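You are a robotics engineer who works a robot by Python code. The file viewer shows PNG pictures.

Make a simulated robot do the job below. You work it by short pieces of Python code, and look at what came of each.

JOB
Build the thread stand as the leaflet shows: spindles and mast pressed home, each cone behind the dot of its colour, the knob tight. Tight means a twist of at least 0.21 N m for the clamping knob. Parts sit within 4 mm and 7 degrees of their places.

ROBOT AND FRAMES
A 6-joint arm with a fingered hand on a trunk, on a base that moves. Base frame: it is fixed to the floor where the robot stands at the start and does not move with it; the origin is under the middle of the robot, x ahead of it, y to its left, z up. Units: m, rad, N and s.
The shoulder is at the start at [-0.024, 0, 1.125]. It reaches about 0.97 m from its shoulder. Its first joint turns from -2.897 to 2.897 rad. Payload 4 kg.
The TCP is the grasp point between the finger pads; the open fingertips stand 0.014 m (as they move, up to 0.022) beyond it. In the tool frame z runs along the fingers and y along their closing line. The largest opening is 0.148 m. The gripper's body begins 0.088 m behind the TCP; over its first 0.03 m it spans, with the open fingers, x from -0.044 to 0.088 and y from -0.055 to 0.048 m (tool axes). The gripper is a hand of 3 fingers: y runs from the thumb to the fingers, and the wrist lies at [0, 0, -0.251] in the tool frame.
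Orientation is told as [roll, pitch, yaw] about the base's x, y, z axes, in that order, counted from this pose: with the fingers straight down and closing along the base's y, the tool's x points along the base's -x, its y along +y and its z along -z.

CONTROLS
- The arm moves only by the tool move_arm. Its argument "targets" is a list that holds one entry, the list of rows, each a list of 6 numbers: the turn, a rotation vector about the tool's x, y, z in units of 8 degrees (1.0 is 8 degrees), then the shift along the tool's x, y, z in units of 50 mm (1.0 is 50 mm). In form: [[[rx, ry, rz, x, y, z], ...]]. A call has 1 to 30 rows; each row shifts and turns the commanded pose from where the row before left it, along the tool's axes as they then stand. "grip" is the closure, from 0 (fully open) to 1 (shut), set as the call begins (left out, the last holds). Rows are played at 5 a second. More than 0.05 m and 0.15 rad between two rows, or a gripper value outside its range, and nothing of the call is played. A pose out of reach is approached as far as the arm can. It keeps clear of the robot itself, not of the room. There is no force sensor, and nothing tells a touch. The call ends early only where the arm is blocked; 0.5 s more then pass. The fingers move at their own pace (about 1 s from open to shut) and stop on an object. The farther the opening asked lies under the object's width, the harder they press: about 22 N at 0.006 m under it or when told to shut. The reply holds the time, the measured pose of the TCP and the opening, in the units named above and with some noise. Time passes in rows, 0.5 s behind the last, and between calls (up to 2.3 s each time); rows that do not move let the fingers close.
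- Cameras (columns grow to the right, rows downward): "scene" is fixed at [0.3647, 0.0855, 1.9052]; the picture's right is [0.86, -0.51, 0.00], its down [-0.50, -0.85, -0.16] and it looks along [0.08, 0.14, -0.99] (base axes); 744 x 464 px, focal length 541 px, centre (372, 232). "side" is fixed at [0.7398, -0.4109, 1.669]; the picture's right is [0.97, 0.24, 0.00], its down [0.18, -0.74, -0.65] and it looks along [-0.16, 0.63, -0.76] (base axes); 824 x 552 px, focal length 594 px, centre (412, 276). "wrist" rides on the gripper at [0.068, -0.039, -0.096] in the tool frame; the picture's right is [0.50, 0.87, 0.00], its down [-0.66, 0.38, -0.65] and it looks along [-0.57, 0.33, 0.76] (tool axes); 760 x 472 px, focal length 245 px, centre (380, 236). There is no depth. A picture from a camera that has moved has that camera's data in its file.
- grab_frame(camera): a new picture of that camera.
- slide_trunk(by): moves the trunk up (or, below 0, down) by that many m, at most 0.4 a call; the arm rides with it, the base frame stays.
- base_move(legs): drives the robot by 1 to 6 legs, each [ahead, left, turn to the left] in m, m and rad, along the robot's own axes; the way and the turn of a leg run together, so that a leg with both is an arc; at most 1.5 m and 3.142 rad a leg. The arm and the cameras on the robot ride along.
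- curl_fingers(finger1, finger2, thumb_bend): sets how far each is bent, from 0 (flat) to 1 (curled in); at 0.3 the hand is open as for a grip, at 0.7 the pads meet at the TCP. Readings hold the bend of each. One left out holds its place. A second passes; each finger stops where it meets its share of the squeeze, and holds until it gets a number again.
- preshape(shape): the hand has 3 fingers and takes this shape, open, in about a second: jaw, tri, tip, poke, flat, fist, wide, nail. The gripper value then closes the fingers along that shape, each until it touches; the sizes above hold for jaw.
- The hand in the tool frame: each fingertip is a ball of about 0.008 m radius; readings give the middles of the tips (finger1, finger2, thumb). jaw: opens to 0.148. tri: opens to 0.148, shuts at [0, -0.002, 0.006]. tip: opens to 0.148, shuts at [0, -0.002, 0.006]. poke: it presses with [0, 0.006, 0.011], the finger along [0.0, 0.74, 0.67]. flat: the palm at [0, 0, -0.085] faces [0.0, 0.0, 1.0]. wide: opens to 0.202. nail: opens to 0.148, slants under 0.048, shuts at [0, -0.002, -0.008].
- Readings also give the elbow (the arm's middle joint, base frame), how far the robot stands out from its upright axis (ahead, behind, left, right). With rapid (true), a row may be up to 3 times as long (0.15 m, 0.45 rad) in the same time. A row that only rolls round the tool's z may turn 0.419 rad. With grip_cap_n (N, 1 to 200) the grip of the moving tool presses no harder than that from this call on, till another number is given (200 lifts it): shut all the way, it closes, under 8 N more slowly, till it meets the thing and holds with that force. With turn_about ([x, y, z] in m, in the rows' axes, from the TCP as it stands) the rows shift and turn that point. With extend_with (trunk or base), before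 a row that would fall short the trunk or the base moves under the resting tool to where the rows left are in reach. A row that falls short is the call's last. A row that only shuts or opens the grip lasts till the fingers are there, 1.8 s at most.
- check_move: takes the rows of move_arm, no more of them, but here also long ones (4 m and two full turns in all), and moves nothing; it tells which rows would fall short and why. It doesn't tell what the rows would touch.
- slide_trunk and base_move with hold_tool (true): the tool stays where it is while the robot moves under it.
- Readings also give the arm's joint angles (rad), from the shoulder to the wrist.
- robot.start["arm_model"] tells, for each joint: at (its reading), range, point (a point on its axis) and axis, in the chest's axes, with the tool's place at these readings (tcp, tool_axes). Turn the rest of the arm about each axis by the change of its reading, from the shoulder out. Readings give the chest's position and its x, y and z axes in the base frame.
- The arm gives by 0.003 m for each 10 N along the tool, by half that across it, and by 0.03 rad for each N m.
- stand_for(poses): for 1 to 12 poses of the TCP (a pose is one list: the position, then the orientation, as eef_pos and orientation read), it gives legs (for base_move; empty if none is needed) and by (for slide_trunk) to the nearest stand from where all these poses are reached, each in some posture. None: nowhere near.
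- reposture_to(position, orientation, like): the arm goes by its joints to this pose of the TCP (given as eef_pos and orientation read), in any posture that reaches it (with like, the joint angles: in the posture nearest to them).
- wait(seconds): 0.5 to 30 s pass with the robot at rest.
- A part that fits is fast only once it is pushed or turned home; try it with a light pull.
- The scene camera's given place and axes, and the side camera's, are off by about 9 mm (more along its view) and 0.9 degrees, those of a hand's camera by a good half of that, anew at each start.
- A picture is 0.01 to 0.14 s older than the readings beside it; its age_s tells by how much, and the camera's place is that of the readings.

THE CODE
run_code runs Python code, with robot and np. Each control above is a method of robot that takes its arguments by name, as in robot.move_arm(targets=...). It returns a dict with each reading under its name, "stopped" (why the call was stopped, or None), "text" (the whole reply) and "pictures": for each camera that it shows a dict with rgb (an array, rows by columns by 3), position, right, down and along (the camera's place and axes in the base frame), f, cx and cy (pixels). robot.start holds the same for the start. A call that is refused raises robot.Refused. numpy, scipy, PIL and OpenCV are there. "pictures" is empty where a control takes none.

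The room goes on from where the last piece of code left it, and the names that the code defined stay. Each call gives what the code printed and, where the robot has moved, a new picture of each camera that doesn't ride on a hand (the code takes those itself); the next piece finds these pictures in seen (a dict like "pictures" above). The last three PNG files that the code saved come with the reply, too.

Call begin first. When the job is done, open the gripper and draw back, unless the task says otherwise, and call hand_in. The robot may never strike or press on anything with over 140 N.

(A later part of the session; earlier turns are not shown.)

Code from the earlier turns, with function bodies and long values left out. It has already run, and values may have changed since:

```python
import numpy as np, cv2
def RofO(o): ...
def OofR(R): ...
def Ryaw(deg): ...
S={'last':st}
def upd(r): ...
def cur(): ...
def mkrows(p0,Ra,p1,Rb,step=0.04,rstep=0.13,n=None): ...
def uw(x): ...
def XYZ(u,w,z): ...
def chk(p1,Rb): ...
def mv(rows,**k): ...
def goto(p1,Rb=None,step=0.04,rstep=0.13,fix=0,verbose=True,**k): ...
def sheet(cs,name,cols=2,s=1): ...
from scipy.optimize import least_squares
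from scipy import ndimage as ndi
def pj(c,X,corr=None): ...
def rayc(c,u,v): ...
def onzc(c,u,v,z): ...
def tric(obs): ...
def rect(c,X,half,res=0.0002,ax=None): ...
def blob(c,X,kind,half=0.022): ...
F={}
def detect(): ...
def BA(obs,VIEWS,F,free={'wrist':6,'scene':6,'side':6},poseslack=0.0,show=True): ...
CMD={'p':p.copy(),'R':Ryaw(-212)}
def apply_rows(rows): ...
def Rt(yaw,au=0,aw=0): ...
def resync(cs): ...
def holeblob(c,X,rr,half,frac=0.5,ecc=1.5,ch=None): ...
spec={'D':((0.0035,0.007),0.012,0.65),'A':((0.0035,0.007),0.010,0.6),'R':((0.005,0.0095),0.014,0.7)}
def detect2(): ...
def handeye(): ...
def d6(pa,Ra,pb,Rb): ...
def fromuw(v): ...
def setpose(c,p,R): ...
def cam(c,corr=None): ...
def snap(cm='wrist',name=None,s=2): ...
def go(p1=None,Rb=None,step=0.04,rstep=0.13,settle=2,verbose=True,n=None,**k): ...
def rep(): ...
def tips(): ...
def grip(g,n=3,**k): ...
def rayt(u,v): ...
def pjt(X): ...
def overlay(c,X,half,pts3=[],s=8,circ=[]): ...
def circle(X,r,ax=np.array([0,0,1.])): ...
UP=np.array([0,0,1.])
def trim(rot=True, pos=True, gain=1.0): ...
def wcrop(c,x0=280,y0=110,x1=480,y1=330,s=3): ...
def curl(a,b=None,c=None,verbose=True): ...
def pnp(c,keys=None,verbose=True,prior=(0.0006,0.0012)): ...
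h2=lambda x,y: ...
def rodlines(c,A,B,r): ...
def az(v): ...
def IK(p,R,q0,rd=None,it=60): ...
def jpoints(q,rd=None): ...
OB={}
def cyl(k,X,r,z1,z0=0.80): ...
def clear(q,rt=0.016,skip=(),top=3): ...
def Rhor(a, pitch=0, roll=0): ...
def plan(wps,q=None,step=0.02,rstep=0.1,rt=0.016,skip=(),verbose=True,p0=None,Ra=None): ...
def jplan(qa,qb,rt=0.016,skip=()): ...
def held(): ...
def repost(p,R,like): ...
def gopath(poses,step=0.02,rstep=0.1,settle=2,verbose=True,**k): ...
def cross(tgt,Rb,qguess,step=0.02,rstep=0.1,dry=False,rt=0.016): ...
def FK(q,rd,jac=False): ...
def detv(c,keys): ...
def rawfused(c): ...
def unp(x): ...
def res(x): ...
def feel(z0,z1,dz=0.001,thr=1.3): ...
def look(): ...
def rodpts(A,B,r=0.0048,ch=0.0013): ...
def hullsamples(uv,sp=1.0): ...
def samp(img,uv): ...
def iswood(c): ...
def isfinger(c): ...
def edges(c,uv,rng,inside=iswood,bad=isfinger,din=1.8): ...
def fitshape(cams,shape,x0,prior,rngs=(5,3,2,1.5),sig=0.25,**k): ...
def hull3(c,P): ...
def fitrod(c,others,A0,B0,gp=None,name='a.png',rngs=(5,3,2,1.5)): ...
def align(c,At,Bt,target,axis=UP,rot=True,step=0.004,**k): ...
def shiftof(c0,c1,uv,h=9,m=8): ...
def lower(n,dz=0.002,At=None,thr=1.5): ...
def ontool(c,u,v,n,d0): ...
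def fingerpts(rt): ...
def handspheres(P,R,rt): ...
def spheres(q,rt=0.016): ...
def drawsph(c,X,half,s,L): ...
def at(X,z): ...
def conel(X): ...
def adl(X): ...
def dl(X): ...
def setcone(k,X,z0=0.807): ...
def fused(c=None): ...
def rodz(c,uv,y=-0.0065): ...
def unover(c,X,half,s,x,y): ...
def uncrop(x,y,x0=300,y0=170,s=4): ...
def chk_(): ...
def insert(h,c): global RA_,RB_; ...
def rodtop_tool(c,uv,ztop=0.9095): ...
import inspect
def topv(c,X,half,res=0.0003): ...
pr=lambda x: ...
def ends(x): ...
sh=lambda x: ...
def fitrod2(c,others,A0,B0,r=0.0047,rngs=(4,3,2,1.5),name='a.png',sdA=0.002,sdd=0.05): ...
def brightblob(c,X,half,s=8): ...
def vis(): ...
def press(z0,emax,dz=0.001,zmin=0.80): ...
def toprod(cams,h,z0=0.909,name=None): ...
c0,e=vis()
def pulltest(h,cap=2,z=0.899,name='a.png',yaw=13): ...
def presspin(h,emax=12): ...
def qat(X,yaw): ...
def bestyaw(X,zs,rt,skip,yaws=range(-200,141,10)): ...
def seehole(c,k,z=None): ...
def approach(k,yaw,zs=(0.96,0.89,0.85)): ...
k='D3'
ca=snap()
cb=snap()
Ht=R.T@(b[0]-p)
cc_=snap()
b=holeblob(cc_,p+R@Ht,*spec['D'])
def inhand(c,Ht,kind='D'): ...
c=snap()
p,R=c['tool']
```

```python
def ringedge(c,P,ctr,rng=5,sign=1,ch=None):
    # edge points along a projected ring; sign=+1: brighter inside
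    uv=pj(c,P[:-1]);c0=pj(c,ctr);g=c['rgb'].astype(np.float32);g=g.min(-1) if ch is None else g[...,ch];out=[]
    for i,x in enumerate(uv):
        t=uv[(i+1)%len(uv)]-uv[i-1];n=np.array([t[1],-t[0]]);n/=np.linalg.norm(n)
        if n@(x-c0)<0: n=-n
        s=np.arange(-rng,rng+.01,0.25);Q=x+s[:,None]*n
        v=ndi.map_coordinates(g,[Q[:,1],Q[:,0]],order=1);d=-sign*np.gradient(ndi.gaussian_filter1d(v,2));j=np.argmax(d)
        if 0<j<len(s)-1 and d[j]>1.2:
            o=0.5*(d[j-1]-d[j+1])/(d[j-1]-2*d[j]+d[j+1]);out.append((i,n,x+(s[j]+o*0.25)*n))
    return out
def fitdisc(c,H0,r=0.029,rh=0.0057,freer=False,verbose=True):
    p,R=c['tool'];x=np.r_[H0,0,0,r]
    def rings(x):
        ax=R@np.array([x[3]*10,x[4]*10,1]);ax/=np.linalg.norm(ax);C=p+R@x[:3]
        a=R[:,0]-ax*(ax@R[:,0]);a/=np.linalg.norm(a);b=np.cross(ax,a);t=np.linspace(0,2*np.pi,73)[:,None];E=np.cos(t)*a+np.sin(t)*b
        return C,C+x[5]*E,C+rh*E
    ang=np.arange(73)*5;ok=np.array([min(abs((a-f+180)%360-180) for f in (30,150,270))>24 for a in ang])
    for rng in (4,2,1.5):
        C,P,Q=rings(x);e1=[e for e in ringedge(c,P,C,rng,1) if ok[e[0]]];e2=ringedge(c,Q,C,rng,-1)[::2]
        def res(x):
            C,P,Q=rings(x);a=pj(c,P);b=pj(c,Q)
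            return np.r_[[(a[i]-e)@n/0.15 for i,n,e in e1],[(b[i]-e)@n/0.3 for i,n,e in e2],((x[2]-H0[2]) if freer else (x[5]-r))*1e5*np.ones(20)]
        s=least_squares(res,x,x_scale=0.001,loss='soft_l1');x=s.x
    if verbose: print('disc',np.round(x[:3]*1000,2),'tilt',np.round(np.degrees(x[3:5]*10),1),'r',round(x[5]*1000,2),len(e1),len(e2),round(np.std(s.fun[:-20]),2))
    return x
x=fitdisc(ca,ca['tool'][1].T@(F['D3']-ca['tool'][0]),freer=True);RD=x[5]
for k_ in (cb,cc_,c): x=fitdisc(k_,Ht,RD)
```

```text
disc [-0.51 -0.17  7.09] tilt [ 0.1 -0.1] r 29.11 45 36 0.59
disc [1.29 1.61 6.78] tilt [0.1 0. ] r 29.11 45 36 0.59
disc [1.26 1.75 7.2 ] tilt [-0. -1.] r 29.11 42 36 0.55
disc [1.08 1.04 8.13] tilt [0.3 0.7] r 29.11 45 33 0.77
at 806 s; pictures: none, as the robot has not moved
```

```python
Xp=CMD['p'].copy()
gopath([(at(Xp,0.835),None),],step=0.03,settle=0,verbose=False)
go(at(Xp,0.818),step=0.006,settle=2)
c=snap();x=fitdisc(c,np.array([0.001,0.001,0.008]),RD)
grip(0.56,n=4)
c=snap();x=fitdisc(c,x[:3],RD);p,R=c['tool'];F['D3']=p+R@x[:3];print(uw(F['D3']))
feel(0.817,0.812,thr=1.6)
c=snap();x=fitdisc(c,x[:3],RD)
grip(1.0,n=9,grip_cap_n=3)
c=snap();x=fitdisc(c,x[:3],RD)
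go(CMD['p']+UP*0.012,step=0.004)
for i in range(4):
    c=snap();x=fitdisc(c,x[:3],RD);print(S['last']['opening'],S['last'].get('time'));upd(robot.wait(seconds=2.5))
```

```text
at [0.5688 0.2487 0.818 ] err [-1.2 -1.3  0. ] [-0.1  -0.04  0.15] open 0.0496
disc [1.15 1.09 8.41] tilt [ 0.3 -0. ] r 29.11 45 36 0.65
grip 0.56 open 0.0657 bend [0.52, 0.52, 0.52] tips [[35.0, 21.1, 5.7], [-34.8, 20.0, 6.5], [0.0, -40.9, 5.9]]
disc [1.43 0.94 9.57] tilt [0.2 0.1] r 29.11 45 36 0.61
[0.5688 0.2474 0.8082]
0.817 [-1.  -1.8  0.2 -0.1  0.   0.1] 0.0657
0.816 [-0.4 -1.1 -0.1 -0.1  0.   0.1] 0.0657
0.815 [-0.4 -1.4  0.7 -0.   0.1  0.1] 0.0657
0.814 [ 0.  -0.9  1.   0.3  0.1  0.1] 0.0659
0.813 [1.7 0.4 2.5 0.1 0.4 0.1] 0.0649
disc [2.13 0.71 6.83] tilt [ 0.2 -0.3] r 29.11 45 36 0.66
grip 1.0 open 0.0514 bend [0.55, 0.56, 0.57] tips [[30.9, 18.0, 6.0], [-30.3, 16.7, 6.1], [0.0, -33.5, 6.0]]
disc [1.47 0.68 6.73] tilt [0.1 0. ] r 29.11 45 36 0.62
at [0.5703 0.2504 0.8247] err [ 0.3  0.4 -0.3] [0.09 0.03 0.1 ] open 0.0512
disc [1.3  0.69 7.01] tilt [0. 0.] r 29.11 45 36 0.62
0.0512 None
disc [1.32 0.7  6.99] tilt [-0. -0.] r 29.11 45 36 0.62
0.0512 None
disc [1.34 0.69 6.97] tilt [ 0. -0.] r 29.11 45 36 0.58
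0.0512 None
disc [1.33 0.69 6.98] tilt [-0. -0.] r 29.11 45 36 0.59
0.0512 None
at 827 s; pictures: scene, side
```

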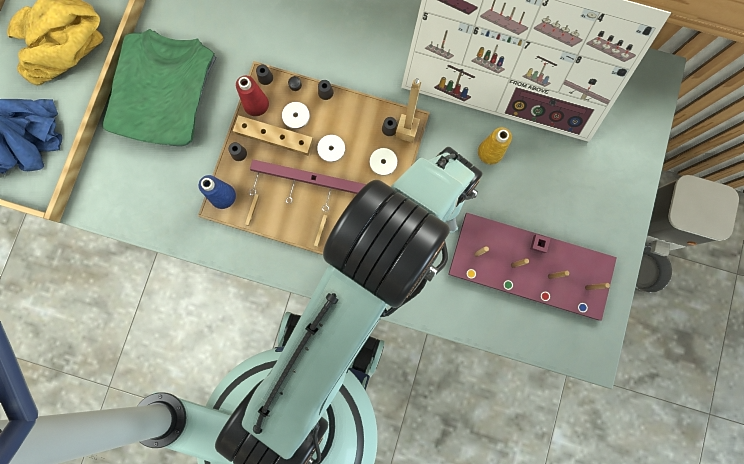

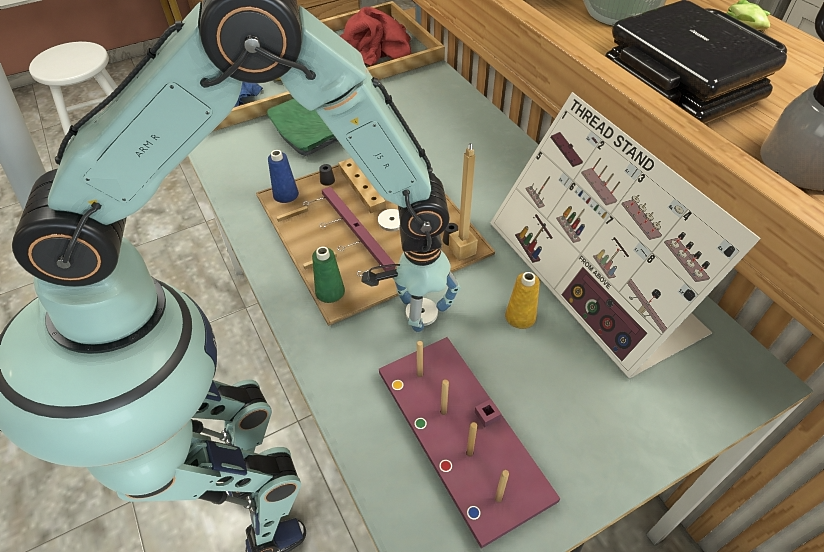

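```python
for tgt,y in ((XYZ(0.66,0.25,0.828),13),(XYZ(0.47,0.255,0.828),0),(XYZ(0.62,0.25,0.828),13),(XYZ(0.50,0.255,0.828),13)):
    go(tgt,Ryaw(y),step=0.02,verbose=False);c=snap();x=fitdisc(c,x[:3],RD);print(S['last']['opening'])
```

```text
disc [1.28 0.74 7.05] tilt [-0.  -0.1] r 29.11 45 36 0.63
0.0517
disc [1.25 0.74 7.19] tilt [ 0.1 -0.3] r 29.11 45 36 0.6
0.0517
disc [1.26 0.75 7.31] tilt [ 0.2 -0.5] r 29.11 45 36 0.64
0.0517
disc [1.22 0.79 7.49] tilt [ 0.3 -0.7] r 29.11 45 36 0.68
0.0515
at 836 s; pictures: scene, side
```

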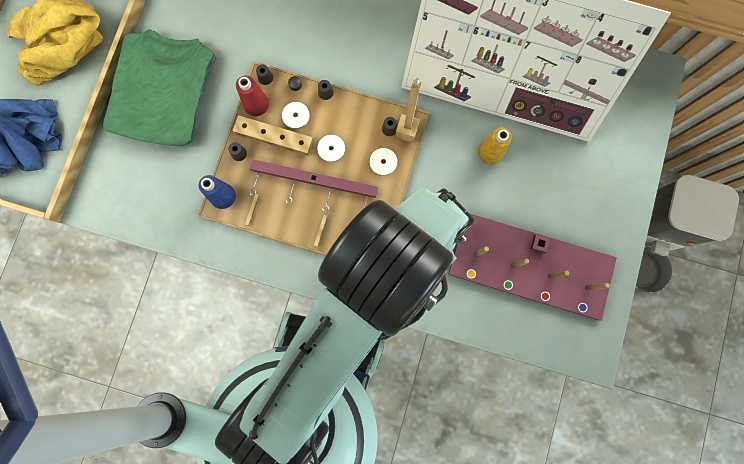

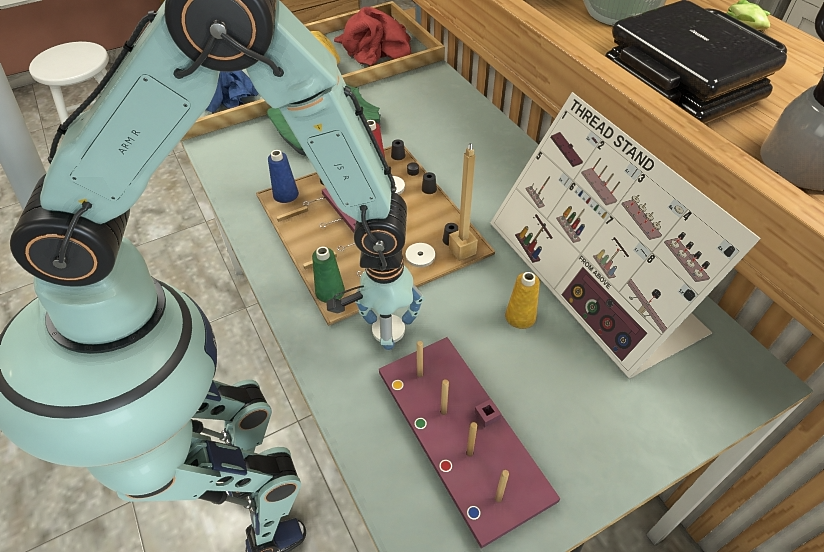

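```python
go(at(CMD['p'],0.8145),step=0.004,verbose=False);x=fitdisc(snap(),x[:3],RD)
gopath([(at(CMD['p'],0.84),None),(XYZ(0.50,0.255,0.945),None)],step=0.016,verbose=False);x=fitdisc(snap(),x[:3],RD)
gopath([(XYZ(0.51,0.30,0.945),None),(at(F['h3'],0.945),Ryaw(13))],step=0.02)
c,e=vis();x=fitdisc(c,x[:3],RD);print(np.round(e,1))
T3=at(F['h3'],0.911)
sheet([overlay(c,T3,90,[circle(T3,0.0037),circle(c['tool'][0]+c['tool'][1]@x[:3],0.0056)]+[circle(at(F['h%d'%i],0.911),0.0037) for i in range(4)],s=5)],'a.png',cols=1)
```

```text
disc [1.41 0.72 6.87] tilt [-0.  -0.1] r 29.11 45 36 0.65
disc [1.24 0.78 7.62] tilt [ 0.3 -0.6] r 29.11 44 36 0.74
at [0.4984 0.5942 0.9426] err [-0.3 -0.2 -2.4] [0.08 0.11 0.02] open 0.0513
disc [1.11 0.88 8.05] tilt [-0.4 -0.7] r 29.11 41 33 0.66
[-0.1 -0.  -2.   0.1  0.1 -0. ]
at 843 s; pictures: scene, side, a.png
```

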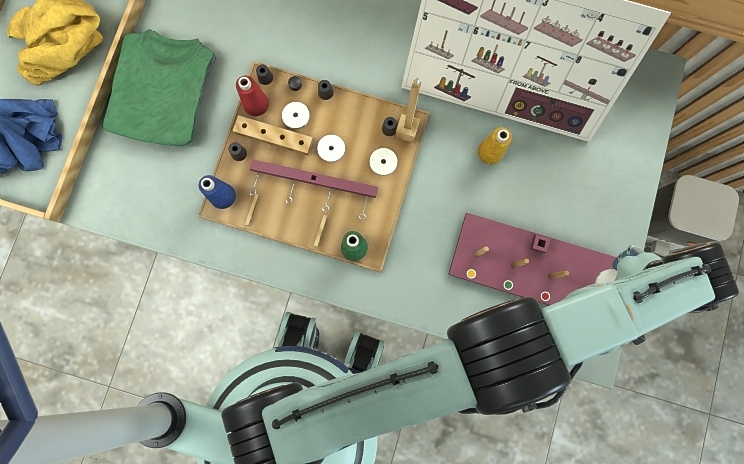

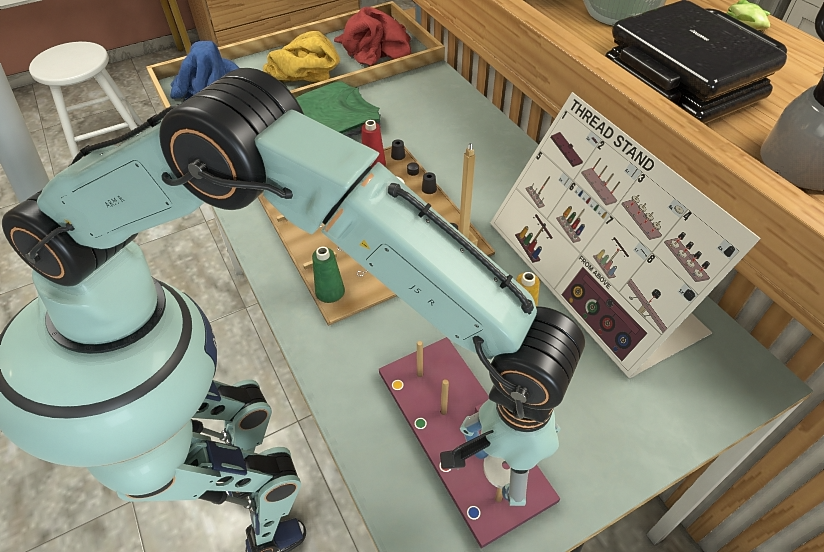

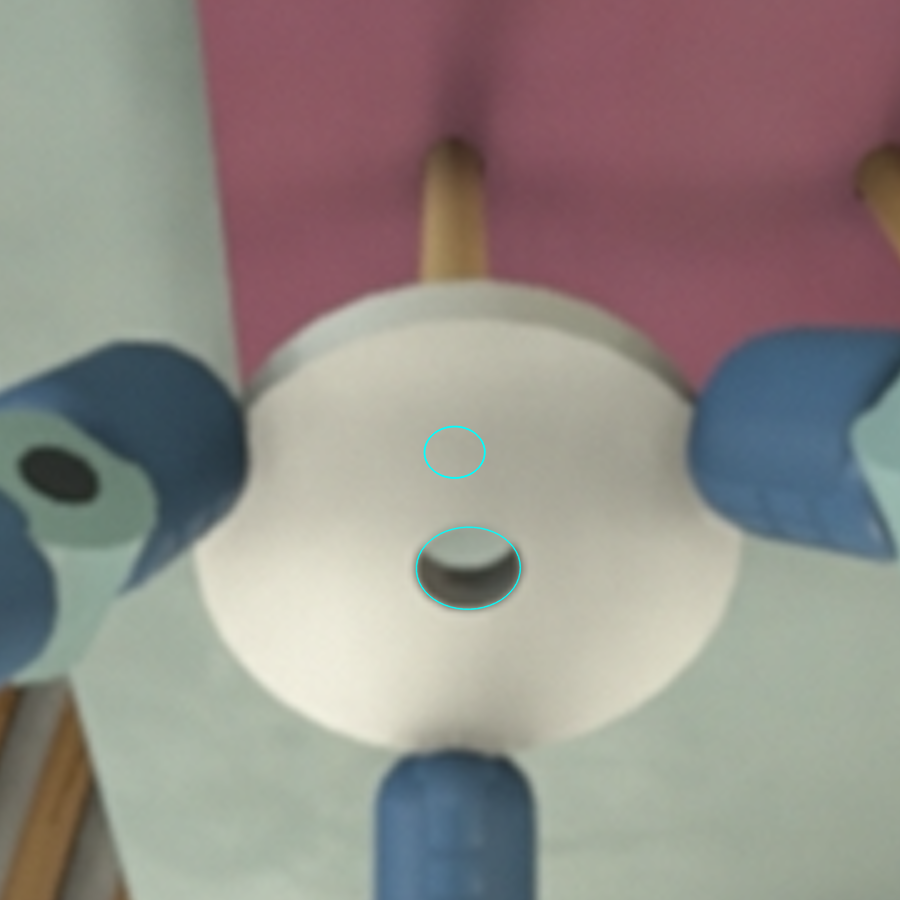

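```python
def centre(Ht,X,z,step=0.005,c=None):
    if c is None: c,e=vis()
    p,R=c['tool'];H=p+R@Ht;d=np.r_[(X-H)[:2],z-p[2]]
    go(CMD['p']+d,step=step,verbose=False);c,e=vis();p,R=c['tool'];d=uw(p+R@Ht-X)*1000
    print('z',round(p[2],4),'off',np.round(d[:2],2),'err',np.round(e,1));return c,d
c,d=centre(x[:3],F['h3'],0.931,c=c);x=fitdisc(c,x[:3],RD)
ims=[]
for z in (0.928,0.925,0.922,0.918,0.912):
    c,d=centre(x[:3],F['h3'],z,c=c,step=0.003);x2=fitdisc(c,x[:3],RD);ims.append(wcrop(c,320,170,440,270,3))
    if x2[2]<x[2]-0.0012: break
sheet(ims,'a.png',cols=5)
```

```text
z 0.9309 off [-0.18 -0.16] err [-0.3 -0.2 -2.1  0.1  0.1 -0. ]
disc [1.1  0.92 8.06] tilt [-0.3 -0.8] r 29.11 42 36 0.57
z 0.9284 off [-0.23 -0.22] err [-0.5 -0.4 -1.7  0.1  0.2 -0. ]
disc [1.16 0.87 7.96] tilt [-0.2 -0.8] r 29.11 43 36 0.59
z 0.9244 off [ 0.89 -0.55] err [ 0.4 -1.  -2.3  0.1  0.1 -0.1]
disc [1.17 0.91 7.95] tilt [-0.3 -0.9] r 29.11 42 36 0.59
z 0.9223 off [0.12 0.69] err [ 0.5 -0.3 -1.9  0.1  0.1 -0.1]
disc [1.18 0.9  7.99] tilt [-0.3 -0.9] r 29.11 41 36 0.6
z 0.9178 off [-0.01  0.27] err [ 0.5 -0.  -2.1  0.1  0.1 -0. ]
disc [1.21 0.91 7.95] tilt [-0.2 -0.9] r 29.11 41 36 0.55
z 0.9123 off [-0.39 -0.66] err [ 0.1 -0.7 -1.8  0.1  0.1 -0. ]
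disc [1.19 0.9  7.95] tilt [-0.2 -0.9] r 29.11 44 28 0.75
at 848 s; pictures: scene, side, a.png
```

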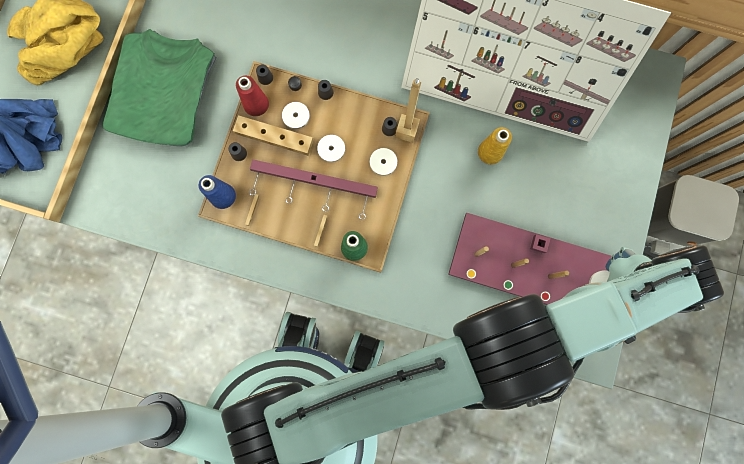

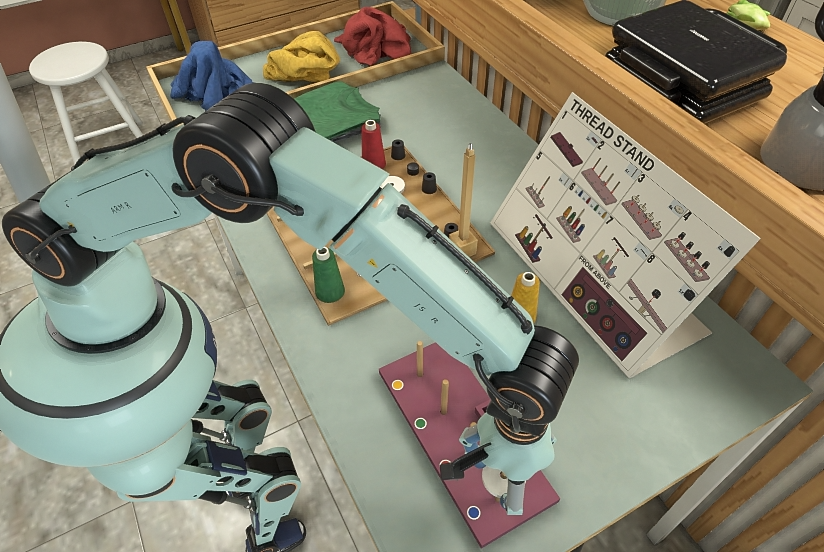

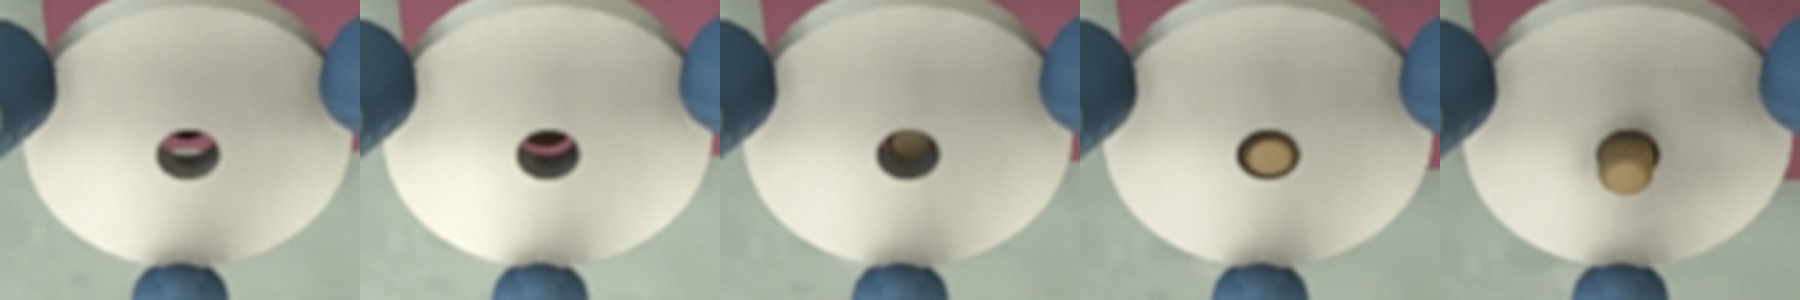

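```python
for z in (0.89,0.865,0.842,0.8325):
    c,d=centre(x[:3],F['h3'],z,c=c,step=0.008);x2=fitdisc(c,x[:3],RD)
grip(0.545,n=4)
go(at(CMD['p'],0.95),step=0.02)
c,e=vis();sheet([c],'a.png',cols=1,s=2)
cyl('DD3',F['h3'],0.0291,0.825)
```

```text
z 0.8898 off [0.29 0.14] err [ 0.4 -0.5 -2.   0.1  0.1 -0.1]
disc [1.28 0.89 7.82] tilt [-0.2 -0.9] r 29.11 41 27 0.76
z 0.8656 off [ 0.05 -0.22] err [ 0.4 -0.8 -1.4  0.1  0.1 -0. ]
disc [1.34 0.79 7.57] tilt [-0.3 -0.9] r 29.11 44 28 0.59
z 0.8415 off [ 0.01 -0.11] err [ 0.5 -0.9 -2.   0.   0.1  0. ]
disc [1.38 0.78 7.53] tilt [-0.4 -0.9] r 29.11 45 28 0.61
z 0.8328 off [-0.18 -0.12] err [ 0.3 -1.  -1.6  0.1  0.1  0. ]
disc [1.41 0.69 7.32] tilt [-0.1 -0.2] r 29.11 45 28 0.64
grip 0.545 open 0.0668 bend [0.52, 0.52, 0.52] tips [[36.3, 21.0, 6.1], [-36.0, 20.2, 5.8], [0.1, -40.9, 6.2]]
at [0.4996 0.5957 0.9487] err [ 1.  -0.9 -1.3] [-0.02  0.16 -0.  ] open 0.0668
at 856 s; pictures: scene, side, a.png
```

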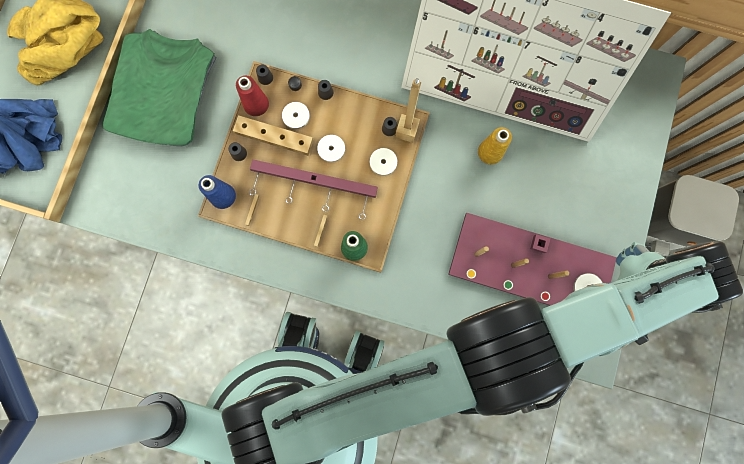

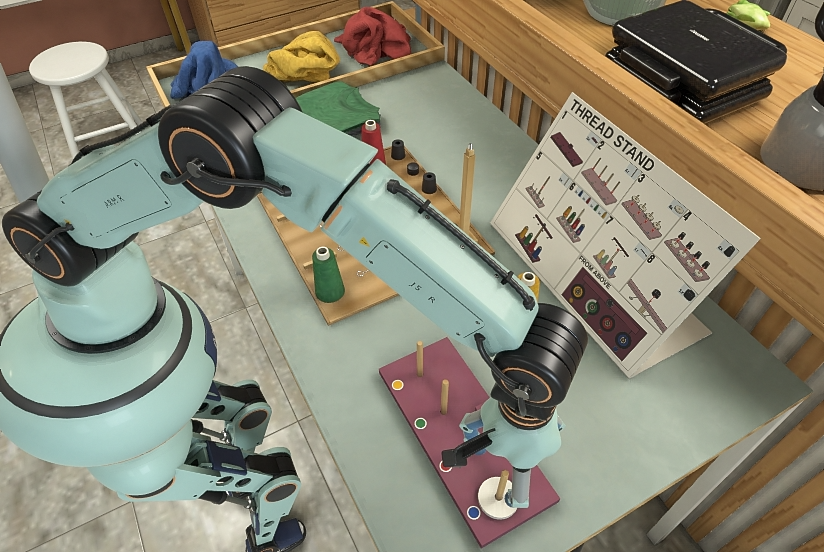

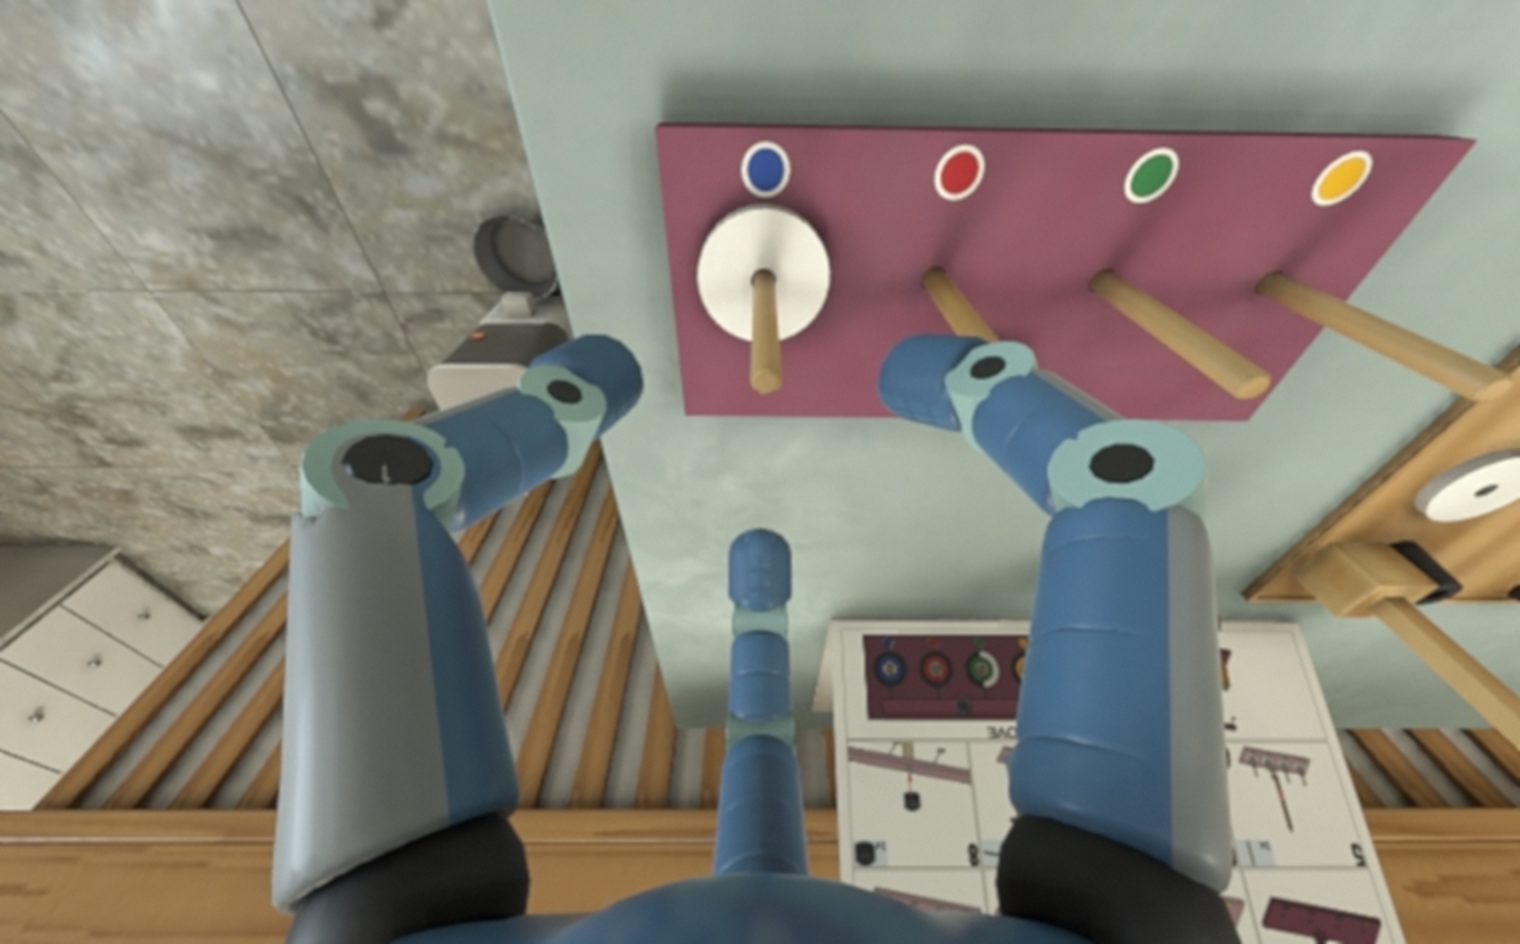

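```python
def pickdisc(k,yaw):
    wp=[(XYZ(0.54,0.30,0.97),Ryaw(13)),(XYZ(0.57,0.12,0.97),Ryaw(yaw)),(at(F[k],0.96),None)]
    if uw(CMD['p'])[1]>0.3: wp=[(at(CMD['p'],0.97),None)]+wp
    plan(wp+[(at(F[k],0.82),None)],rt=0.042,skip=(k,'table'))
    gopath(wp,step=0.03,verbose=False)
    c=approach(k,yaw)
    go(at(F[k],0.827),step=0.008,verbose=False)
    feel(0.822,0.816,thr=1.7)
    c=snap();x=fitdisc(c,np.array([0,0,0.007]),RD)
    grip(1.0,n=9,grip_cap_n=3);x=fitdisc(snap(),x[:3]+[0.001,0.001,0],RD)
    go(CMD['p']+UP*0.012,step=0.004,verbose=False);c=snap();x=fitdisc(c,x[:3],RD);OB.pop(k,None)
    return x,c
def carrydisc(x,h,via):
    gopath([(at(CMD['p'],0.94),None)],step=0.016,verbose=False);x=fitdisc(snap(),x[:3],RD)
    assert x[2]<0.0087
    gopath(via+[(at(F[h],0.943),Ryaw(13))],step=0.02);c,e=vis();x=fitdisc(c,x[:3],RD)
    return x,c
def placedisc(x,c,h):
    c,d=centre(x[:3],F[h],0.931,c=c);x=fitdisc(c,x[:3],RD);ims=[]
    for z in (0.928,0.9245,0.921,0.917,0.911):
        c,d=centre(x[:3],F[h],z,c=c,step=0.003);x2=fitdisc(c,x[:3],RD,verbose=False);ims.append(wcrop(c,320,170,440,270,3))
        if x2[2]<x[2]-0.0012: sheet(ims,'b.png',cols=5);raise Exception('disc pushed up %s'%x2)
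    for z in (0.89,0.865,0.842,0.8325):
        c,d=centre(x[:3],F[h],z,c=c,step=0.008);ims.append(wcrop(c,320,170,440,270,3))
    fitdisc(c,x[:3],RD);sheet(ims,'b.png',cols=5)
    grip(0.545,n=4);go(at(CMD['p'],0.95),step=0.02);cyl('DD'+h,F[h],0.0291,0.825)
x,c=pickdisc('D4',50);sheet([c],'a.png',cols=1,s=1.5)
```

```text
[0.499 0.597 0.97 ] q [ 0.94  0.74  1.25  0.12  1.08 -2.05] ikerr 0.0 dq 0.02 [(('f0', 'P3'), 48), (('f1', 'P3'), 50), (('f2', 'P3'), 51)]
[0.54 0.3  0.97] q [ 0.46  0.33  1.94  0.09  0.76 -1.57] ikerr 0.0 dq 0.07 [(('f2', 'P2'), 46), (('f0', 'P1'), 46), (('f2', 'P1'), 46)]
[0.57 0.12 0.97] q [ 0.04  0.29  1.99  0.01  0.73 -1.75] ikerr 0.0 dq 0.04 [(('f2', 'P0'), 60), (('f1', 'mast'), 76), (('f0', 'cG4'), 77)]
[0.638 0.123 0.96 ] q [ 0.04  0.44  1.75  0.01  0.82 -1.74] ikerr 0.0 dq 0.06 [(('hand', 'mast'), 29), (('f2', 'mast'), 43), (('f1', 'mast'), 48)]
[0.638 0.123 0.82 ] q [ 0.04  0.71  1.76  0.01  0.54 -1.75] ikerr 0.0 dq 0.04 [(('f0', 'bar12'), 8), (('f0', 'bar13'), 11), (('f1', 'A3'), 15)]
0.89 [ 0.7  0.7 -0.6 -0.2  0.1  0.1] (array([-0.2,  0.3,  0. ]), np.float64(5.6))
0.85 [ 0.6  0.9  0.6 -0.2  0.  -0.4] (array([-0.3,  0.3,  0. ]), np.float64(5.6))
0.822 [-1.5 -0.1 -0.6 -0.1 -0.1 -0.2] 0.0669
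0.821 [-1.3 -1.1  0.3 -0.1 -0.  -0.1] 0.0669
0.82 [-0.8 -0.5  1.1 -0.  -0.1 -0.2] 0.0669
0.819 [-1.  -0.9  2.2  0.1 -0.  -0.2] 0.0664
disc [-0.42 -0.09  6.6 ] tilt [-0.1 -0. ] r 29.11 45 36 0.65
grip 1.0 open 0.0506 bend [0.55, 0.55, 0.58] tips [[30.7, 17.8, 4.4], [-30.4, 17.8, 4.7], [0.1, -29.6, 6.7]]
disc [-2.3   3.97 10.62] tilt [-4.2  9.5] r 29.11 35 20 2.81
disc [-0.25  5.4   6.96] tilt [-0.8 -0.3] r 29.11 45 36 0.64
at 872 s; pictures: scene, side, a.png
```

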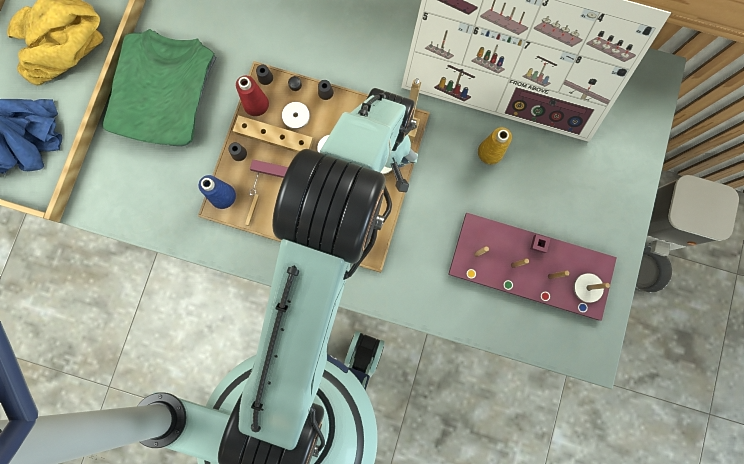

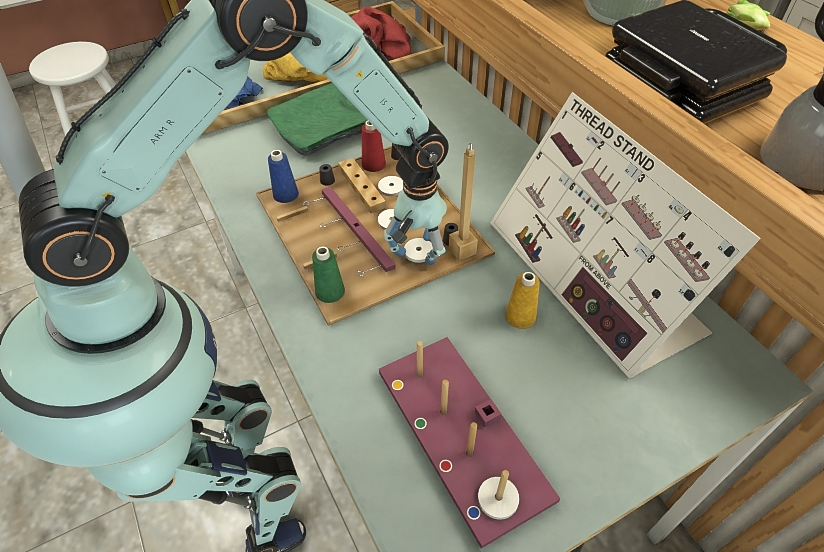

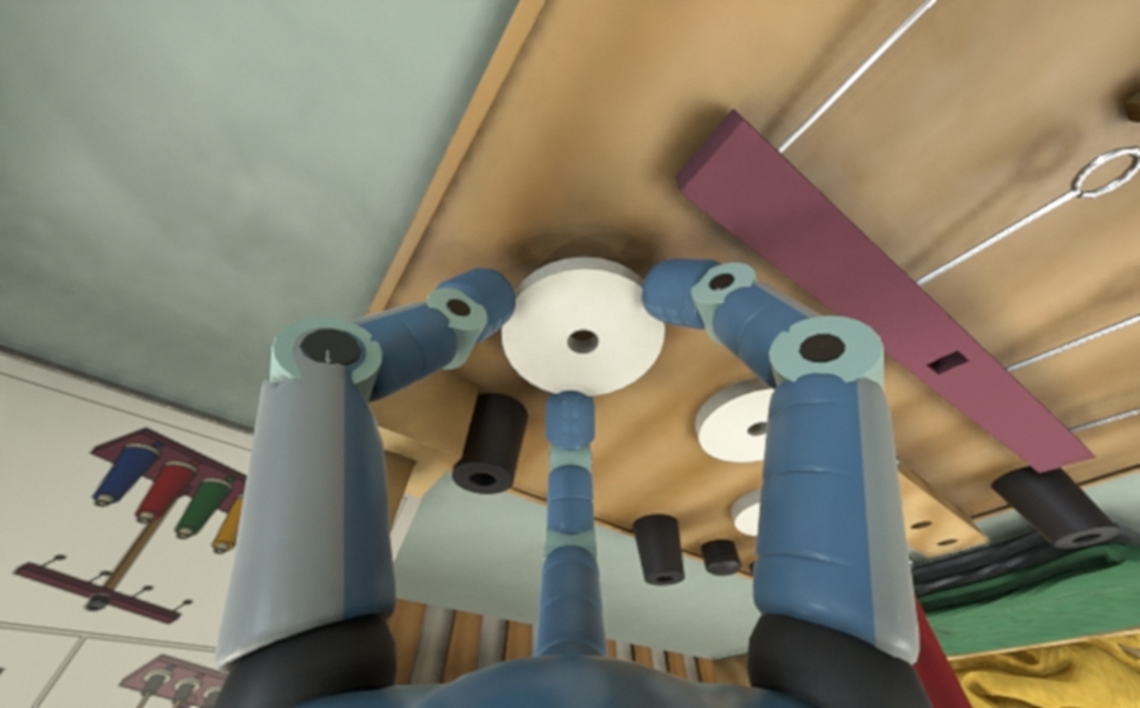

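```python
src=inspect.getsource(placedisc).replace('grip(0.545,n=4)','grip(0.52,n=4)');exec(src)
x,c=carrydisc(x,'h2',[(XYZ(0.58,0.16,0.943),Ryaw(40)),(XYZ(0.54,0.30,0.943),Ryaw(13))])
assert x[2]<0.0092
placedisc(x,c,'h2')
```

```text
disc [-0.01  5.27  6.72] tilt [0. 0.] r 29.11 39 36 0.71
at [0.4982 0.5158 0.942 ] err [-1.4 -0.6 -1. ] [-0.03 -0.15 -0.24] open 0.0499
disc [-0.25  5.47  7.29] tilt [-0.6 -0.3] r 29.11 45 32 0.79
z 0.9309 off [-0.03  0.29] err [-1.   0.1 -0.7 -0.1 -0.2 -0.2]
disc [-0.23  5.44  7.29] tilt [-0.7 -0.3] r 29.11 43 36 0.82
z 0.9279 off [-0.3 -0.6] err [-1.3 -0.5 -0.8 -0.1 -0.1 -0.2]
z 0.9252 off [0.48 0.21] err [-0.8 -0.3 -0.1 -0.1 -0.1 -0.2]
z 0.9205 off [ 0.08 -0.35] err [-0.7 -0.6 -0.6 -0.1 -0.1 -0.3]
z 0.9171 off [0.25 0.34] err [-0.5 -0.3 -0.5 -0.1 -0.2 -0.2]
z 0.9112 off [0.3  0.47] err [-0.2  0.2 -0.3 -0.1 -0.1 -0.2]
z 0.889 off [ 0.29 -0.29] err [ 0.1 -0.1 -1.4 -0.1 -0.2 -0.2]
z 0.8658 off [-0.08 -0.39] err [ 0.  -0.5 -0.5 -0.1 -0.2 -0.2]
z 0.8417 off [ 0.09 -0.05] err [ 0.1 -0.5 -0.9 -0.1 -0.2 -0.2]
z 0.8329 off [-0.84  0.3 ] err [-0.7 -0.2 -0.5 -0.1 -0.1 -0.3]
disc [-0.28  5.49  6.94] tilt [ 0.  -0.5] r 29.11 45 28 0.64
grip 0.52 open 0.0713 bend [0.51, 0.5, 0.51] tips [[37.1, 21.3, 6.4], [-37.3, 22.0, 6.1], [0.0, -42.7, 6.2]]
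at [0.4969 0.5213 0.9486] err [ 0.3 -0.3 -1.4] [-0.13 -0.16 -0.27] open 0.0712
at 893 s; pictures: scene, side, b.png
```

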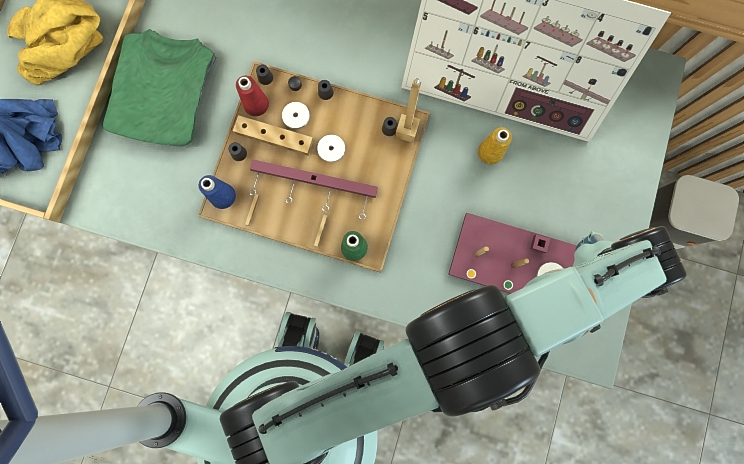

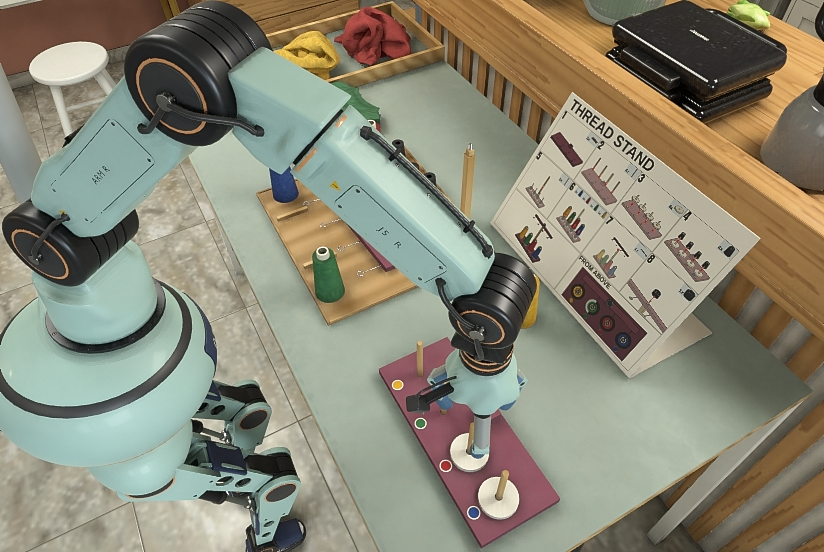

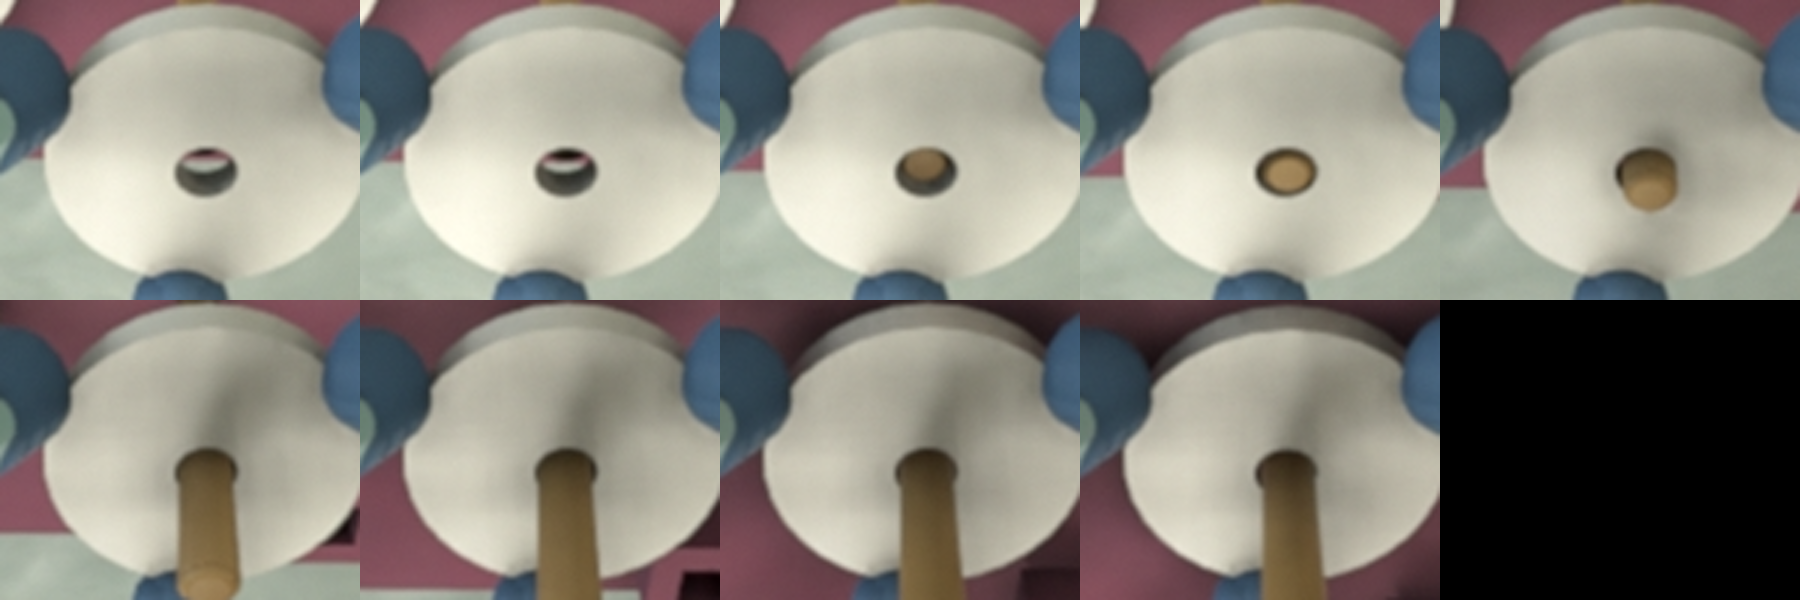

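```python
def pickdisc(k,yaw):
    wp=[(XYZ(0.54,0.30,0.97),Ryaw(13)),(XYZ(0.57,0.12,0.97),Ryaw(yaw)),(at(F[k],0.96),None)]
    if uw(CMD['p'])[1]>0.3: wp=[(at(CMD['p'],0.97),None)]+wp
    plan(wp+[(at(F[k],0.82),None)],rt=0.042,skip=(k,'table'))
    gopath(wp,step=0.03,verbose=False,grip=0.55)
    c=approach(k,yaw)
    go(at(F[k],0.826),step=0.008,verbose=False)
    c=snap();x=fitdisc(c,c['tool'][1].T@(F[k]-c['tool'][0]),RD);d=c['tool'][1]@np.r_[x[:2],0]
    go(at(CMD['p'],0.823)+d,step=0.004,verbose=False);grip(0.585,n=3)
    feel(0.821,0.816,thr=1.4)
    c=snap();x=fitdisc(c,np.array([0,0,0.007]),RD)
    grip(1.0,n=9,grip_cap_n=3);c=snap();Ht=inhand(c,x[:3]);x=fitdisc(c,x[:3] if Ht is None else Ht,RD)
    go(CMD['p']+UP*0.012,step=0.004,verbose=False);c=snap();x=fitdisc(c,x[:3],RD);OB.pop(k,None)
    return x,c
x,c=pickdisc('D2',40);sheet([c],'a.png',cols=1,s=1.5)
```

```text
[0.497 0.522 0.97 ] q [ 0.86  0.58  1.54  0.12  0.94 -1.99] ikerr 0.0 dq 0.02 [(('f1', 'P2'), 48), (('f0', 'P2'), 48), (('f2', 'P3'), 50)]
[0.54 0.3  0.97] q [ 0.46  0.33  1.94  0.09  0.76 -1.57] ikerr 0.0 dq 0.05 [(('f2', 'P1'), 46), (('f0', 'P0'), 46), (('f2', 'P2'), 47)]
[0.57 0.12 0.97] q [ 0.04  0.29  1.99  0.01  0.73 -1.57] ikerr 0.0 dq 0.04 [(('f2', 'P0'), 60), (('f1', 'mast'), 73), (('f0', 'cG4'), 79)]
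[0.635 0.008 0.96 ] q [-0.19  0.45  1.73 -0.03  0.83 -1.32] ikerr 0.0 dq 0.05 [(('hand', 'mast'), 89), (('f1', 'mast'), 91), (('f0', 'cG4'), 92)]
[0.635 0.008 0.82 ] q [-0.18  0.72  1.75 -0.05  0.55 -1.31] ikerr 0.0 dq 0.04 [(('f0', 'rack13'), 15), (('f0', 'bar6'), 15), (('f0', 'bar7'), 19)]
0.89 [ 0.4 -0.2 -1.3  0.1 -0.1 -0. ] (array([-0.2, -0.3,  0. ]), np.float64(5.6))
0.85 [ 0.  -0.3  0.9 -0.2  0.4 -0. ] (array([-0.4, -0.5,  0. ]), np.float64(5.7))
disc [ 0.35  0.87 12.  ] tilt [0.4 0.3] r 29.11 45 36 0.72
grip 0.585 open 0.0593 bend [0.54, 0.53, 0.54] tips [[32.6, 18.3, 5.9], [-34.1, 19.6, 6.2], [-0.1, -39.3, 5.5]]
0.821 [ 0.1 -0.3  0.3 -0.1  0.1  0.1] 0.0604
0.82 [-0.   0.1  1.3  0.   0.1 -0. ] 0.061
0.819 [-0.2 -1.2  1.8  0.1 -0.   0.1] 0.061
disc [-0.01 -0.85  6.76] tilt [0.2 0.1] r 29.11 45 36 0.72
grip 1.0 open 0.0489 bend [0.55, 0.56, 0.58] tips [[31.3, 18.3, 5.8], [-29.4, 17.1, 6.3], [0.4, -30.7, 6.1]]
disc [1.85 2.86 6.65] tilt [0.4 0. ] r 29.11 45 36 0.72
disc [1.8  2.87 6.98] tilt [ 0.6 -0.4] r 29.11 45 36 0.78
at 910 s; pictures: scene, side, a.png
```

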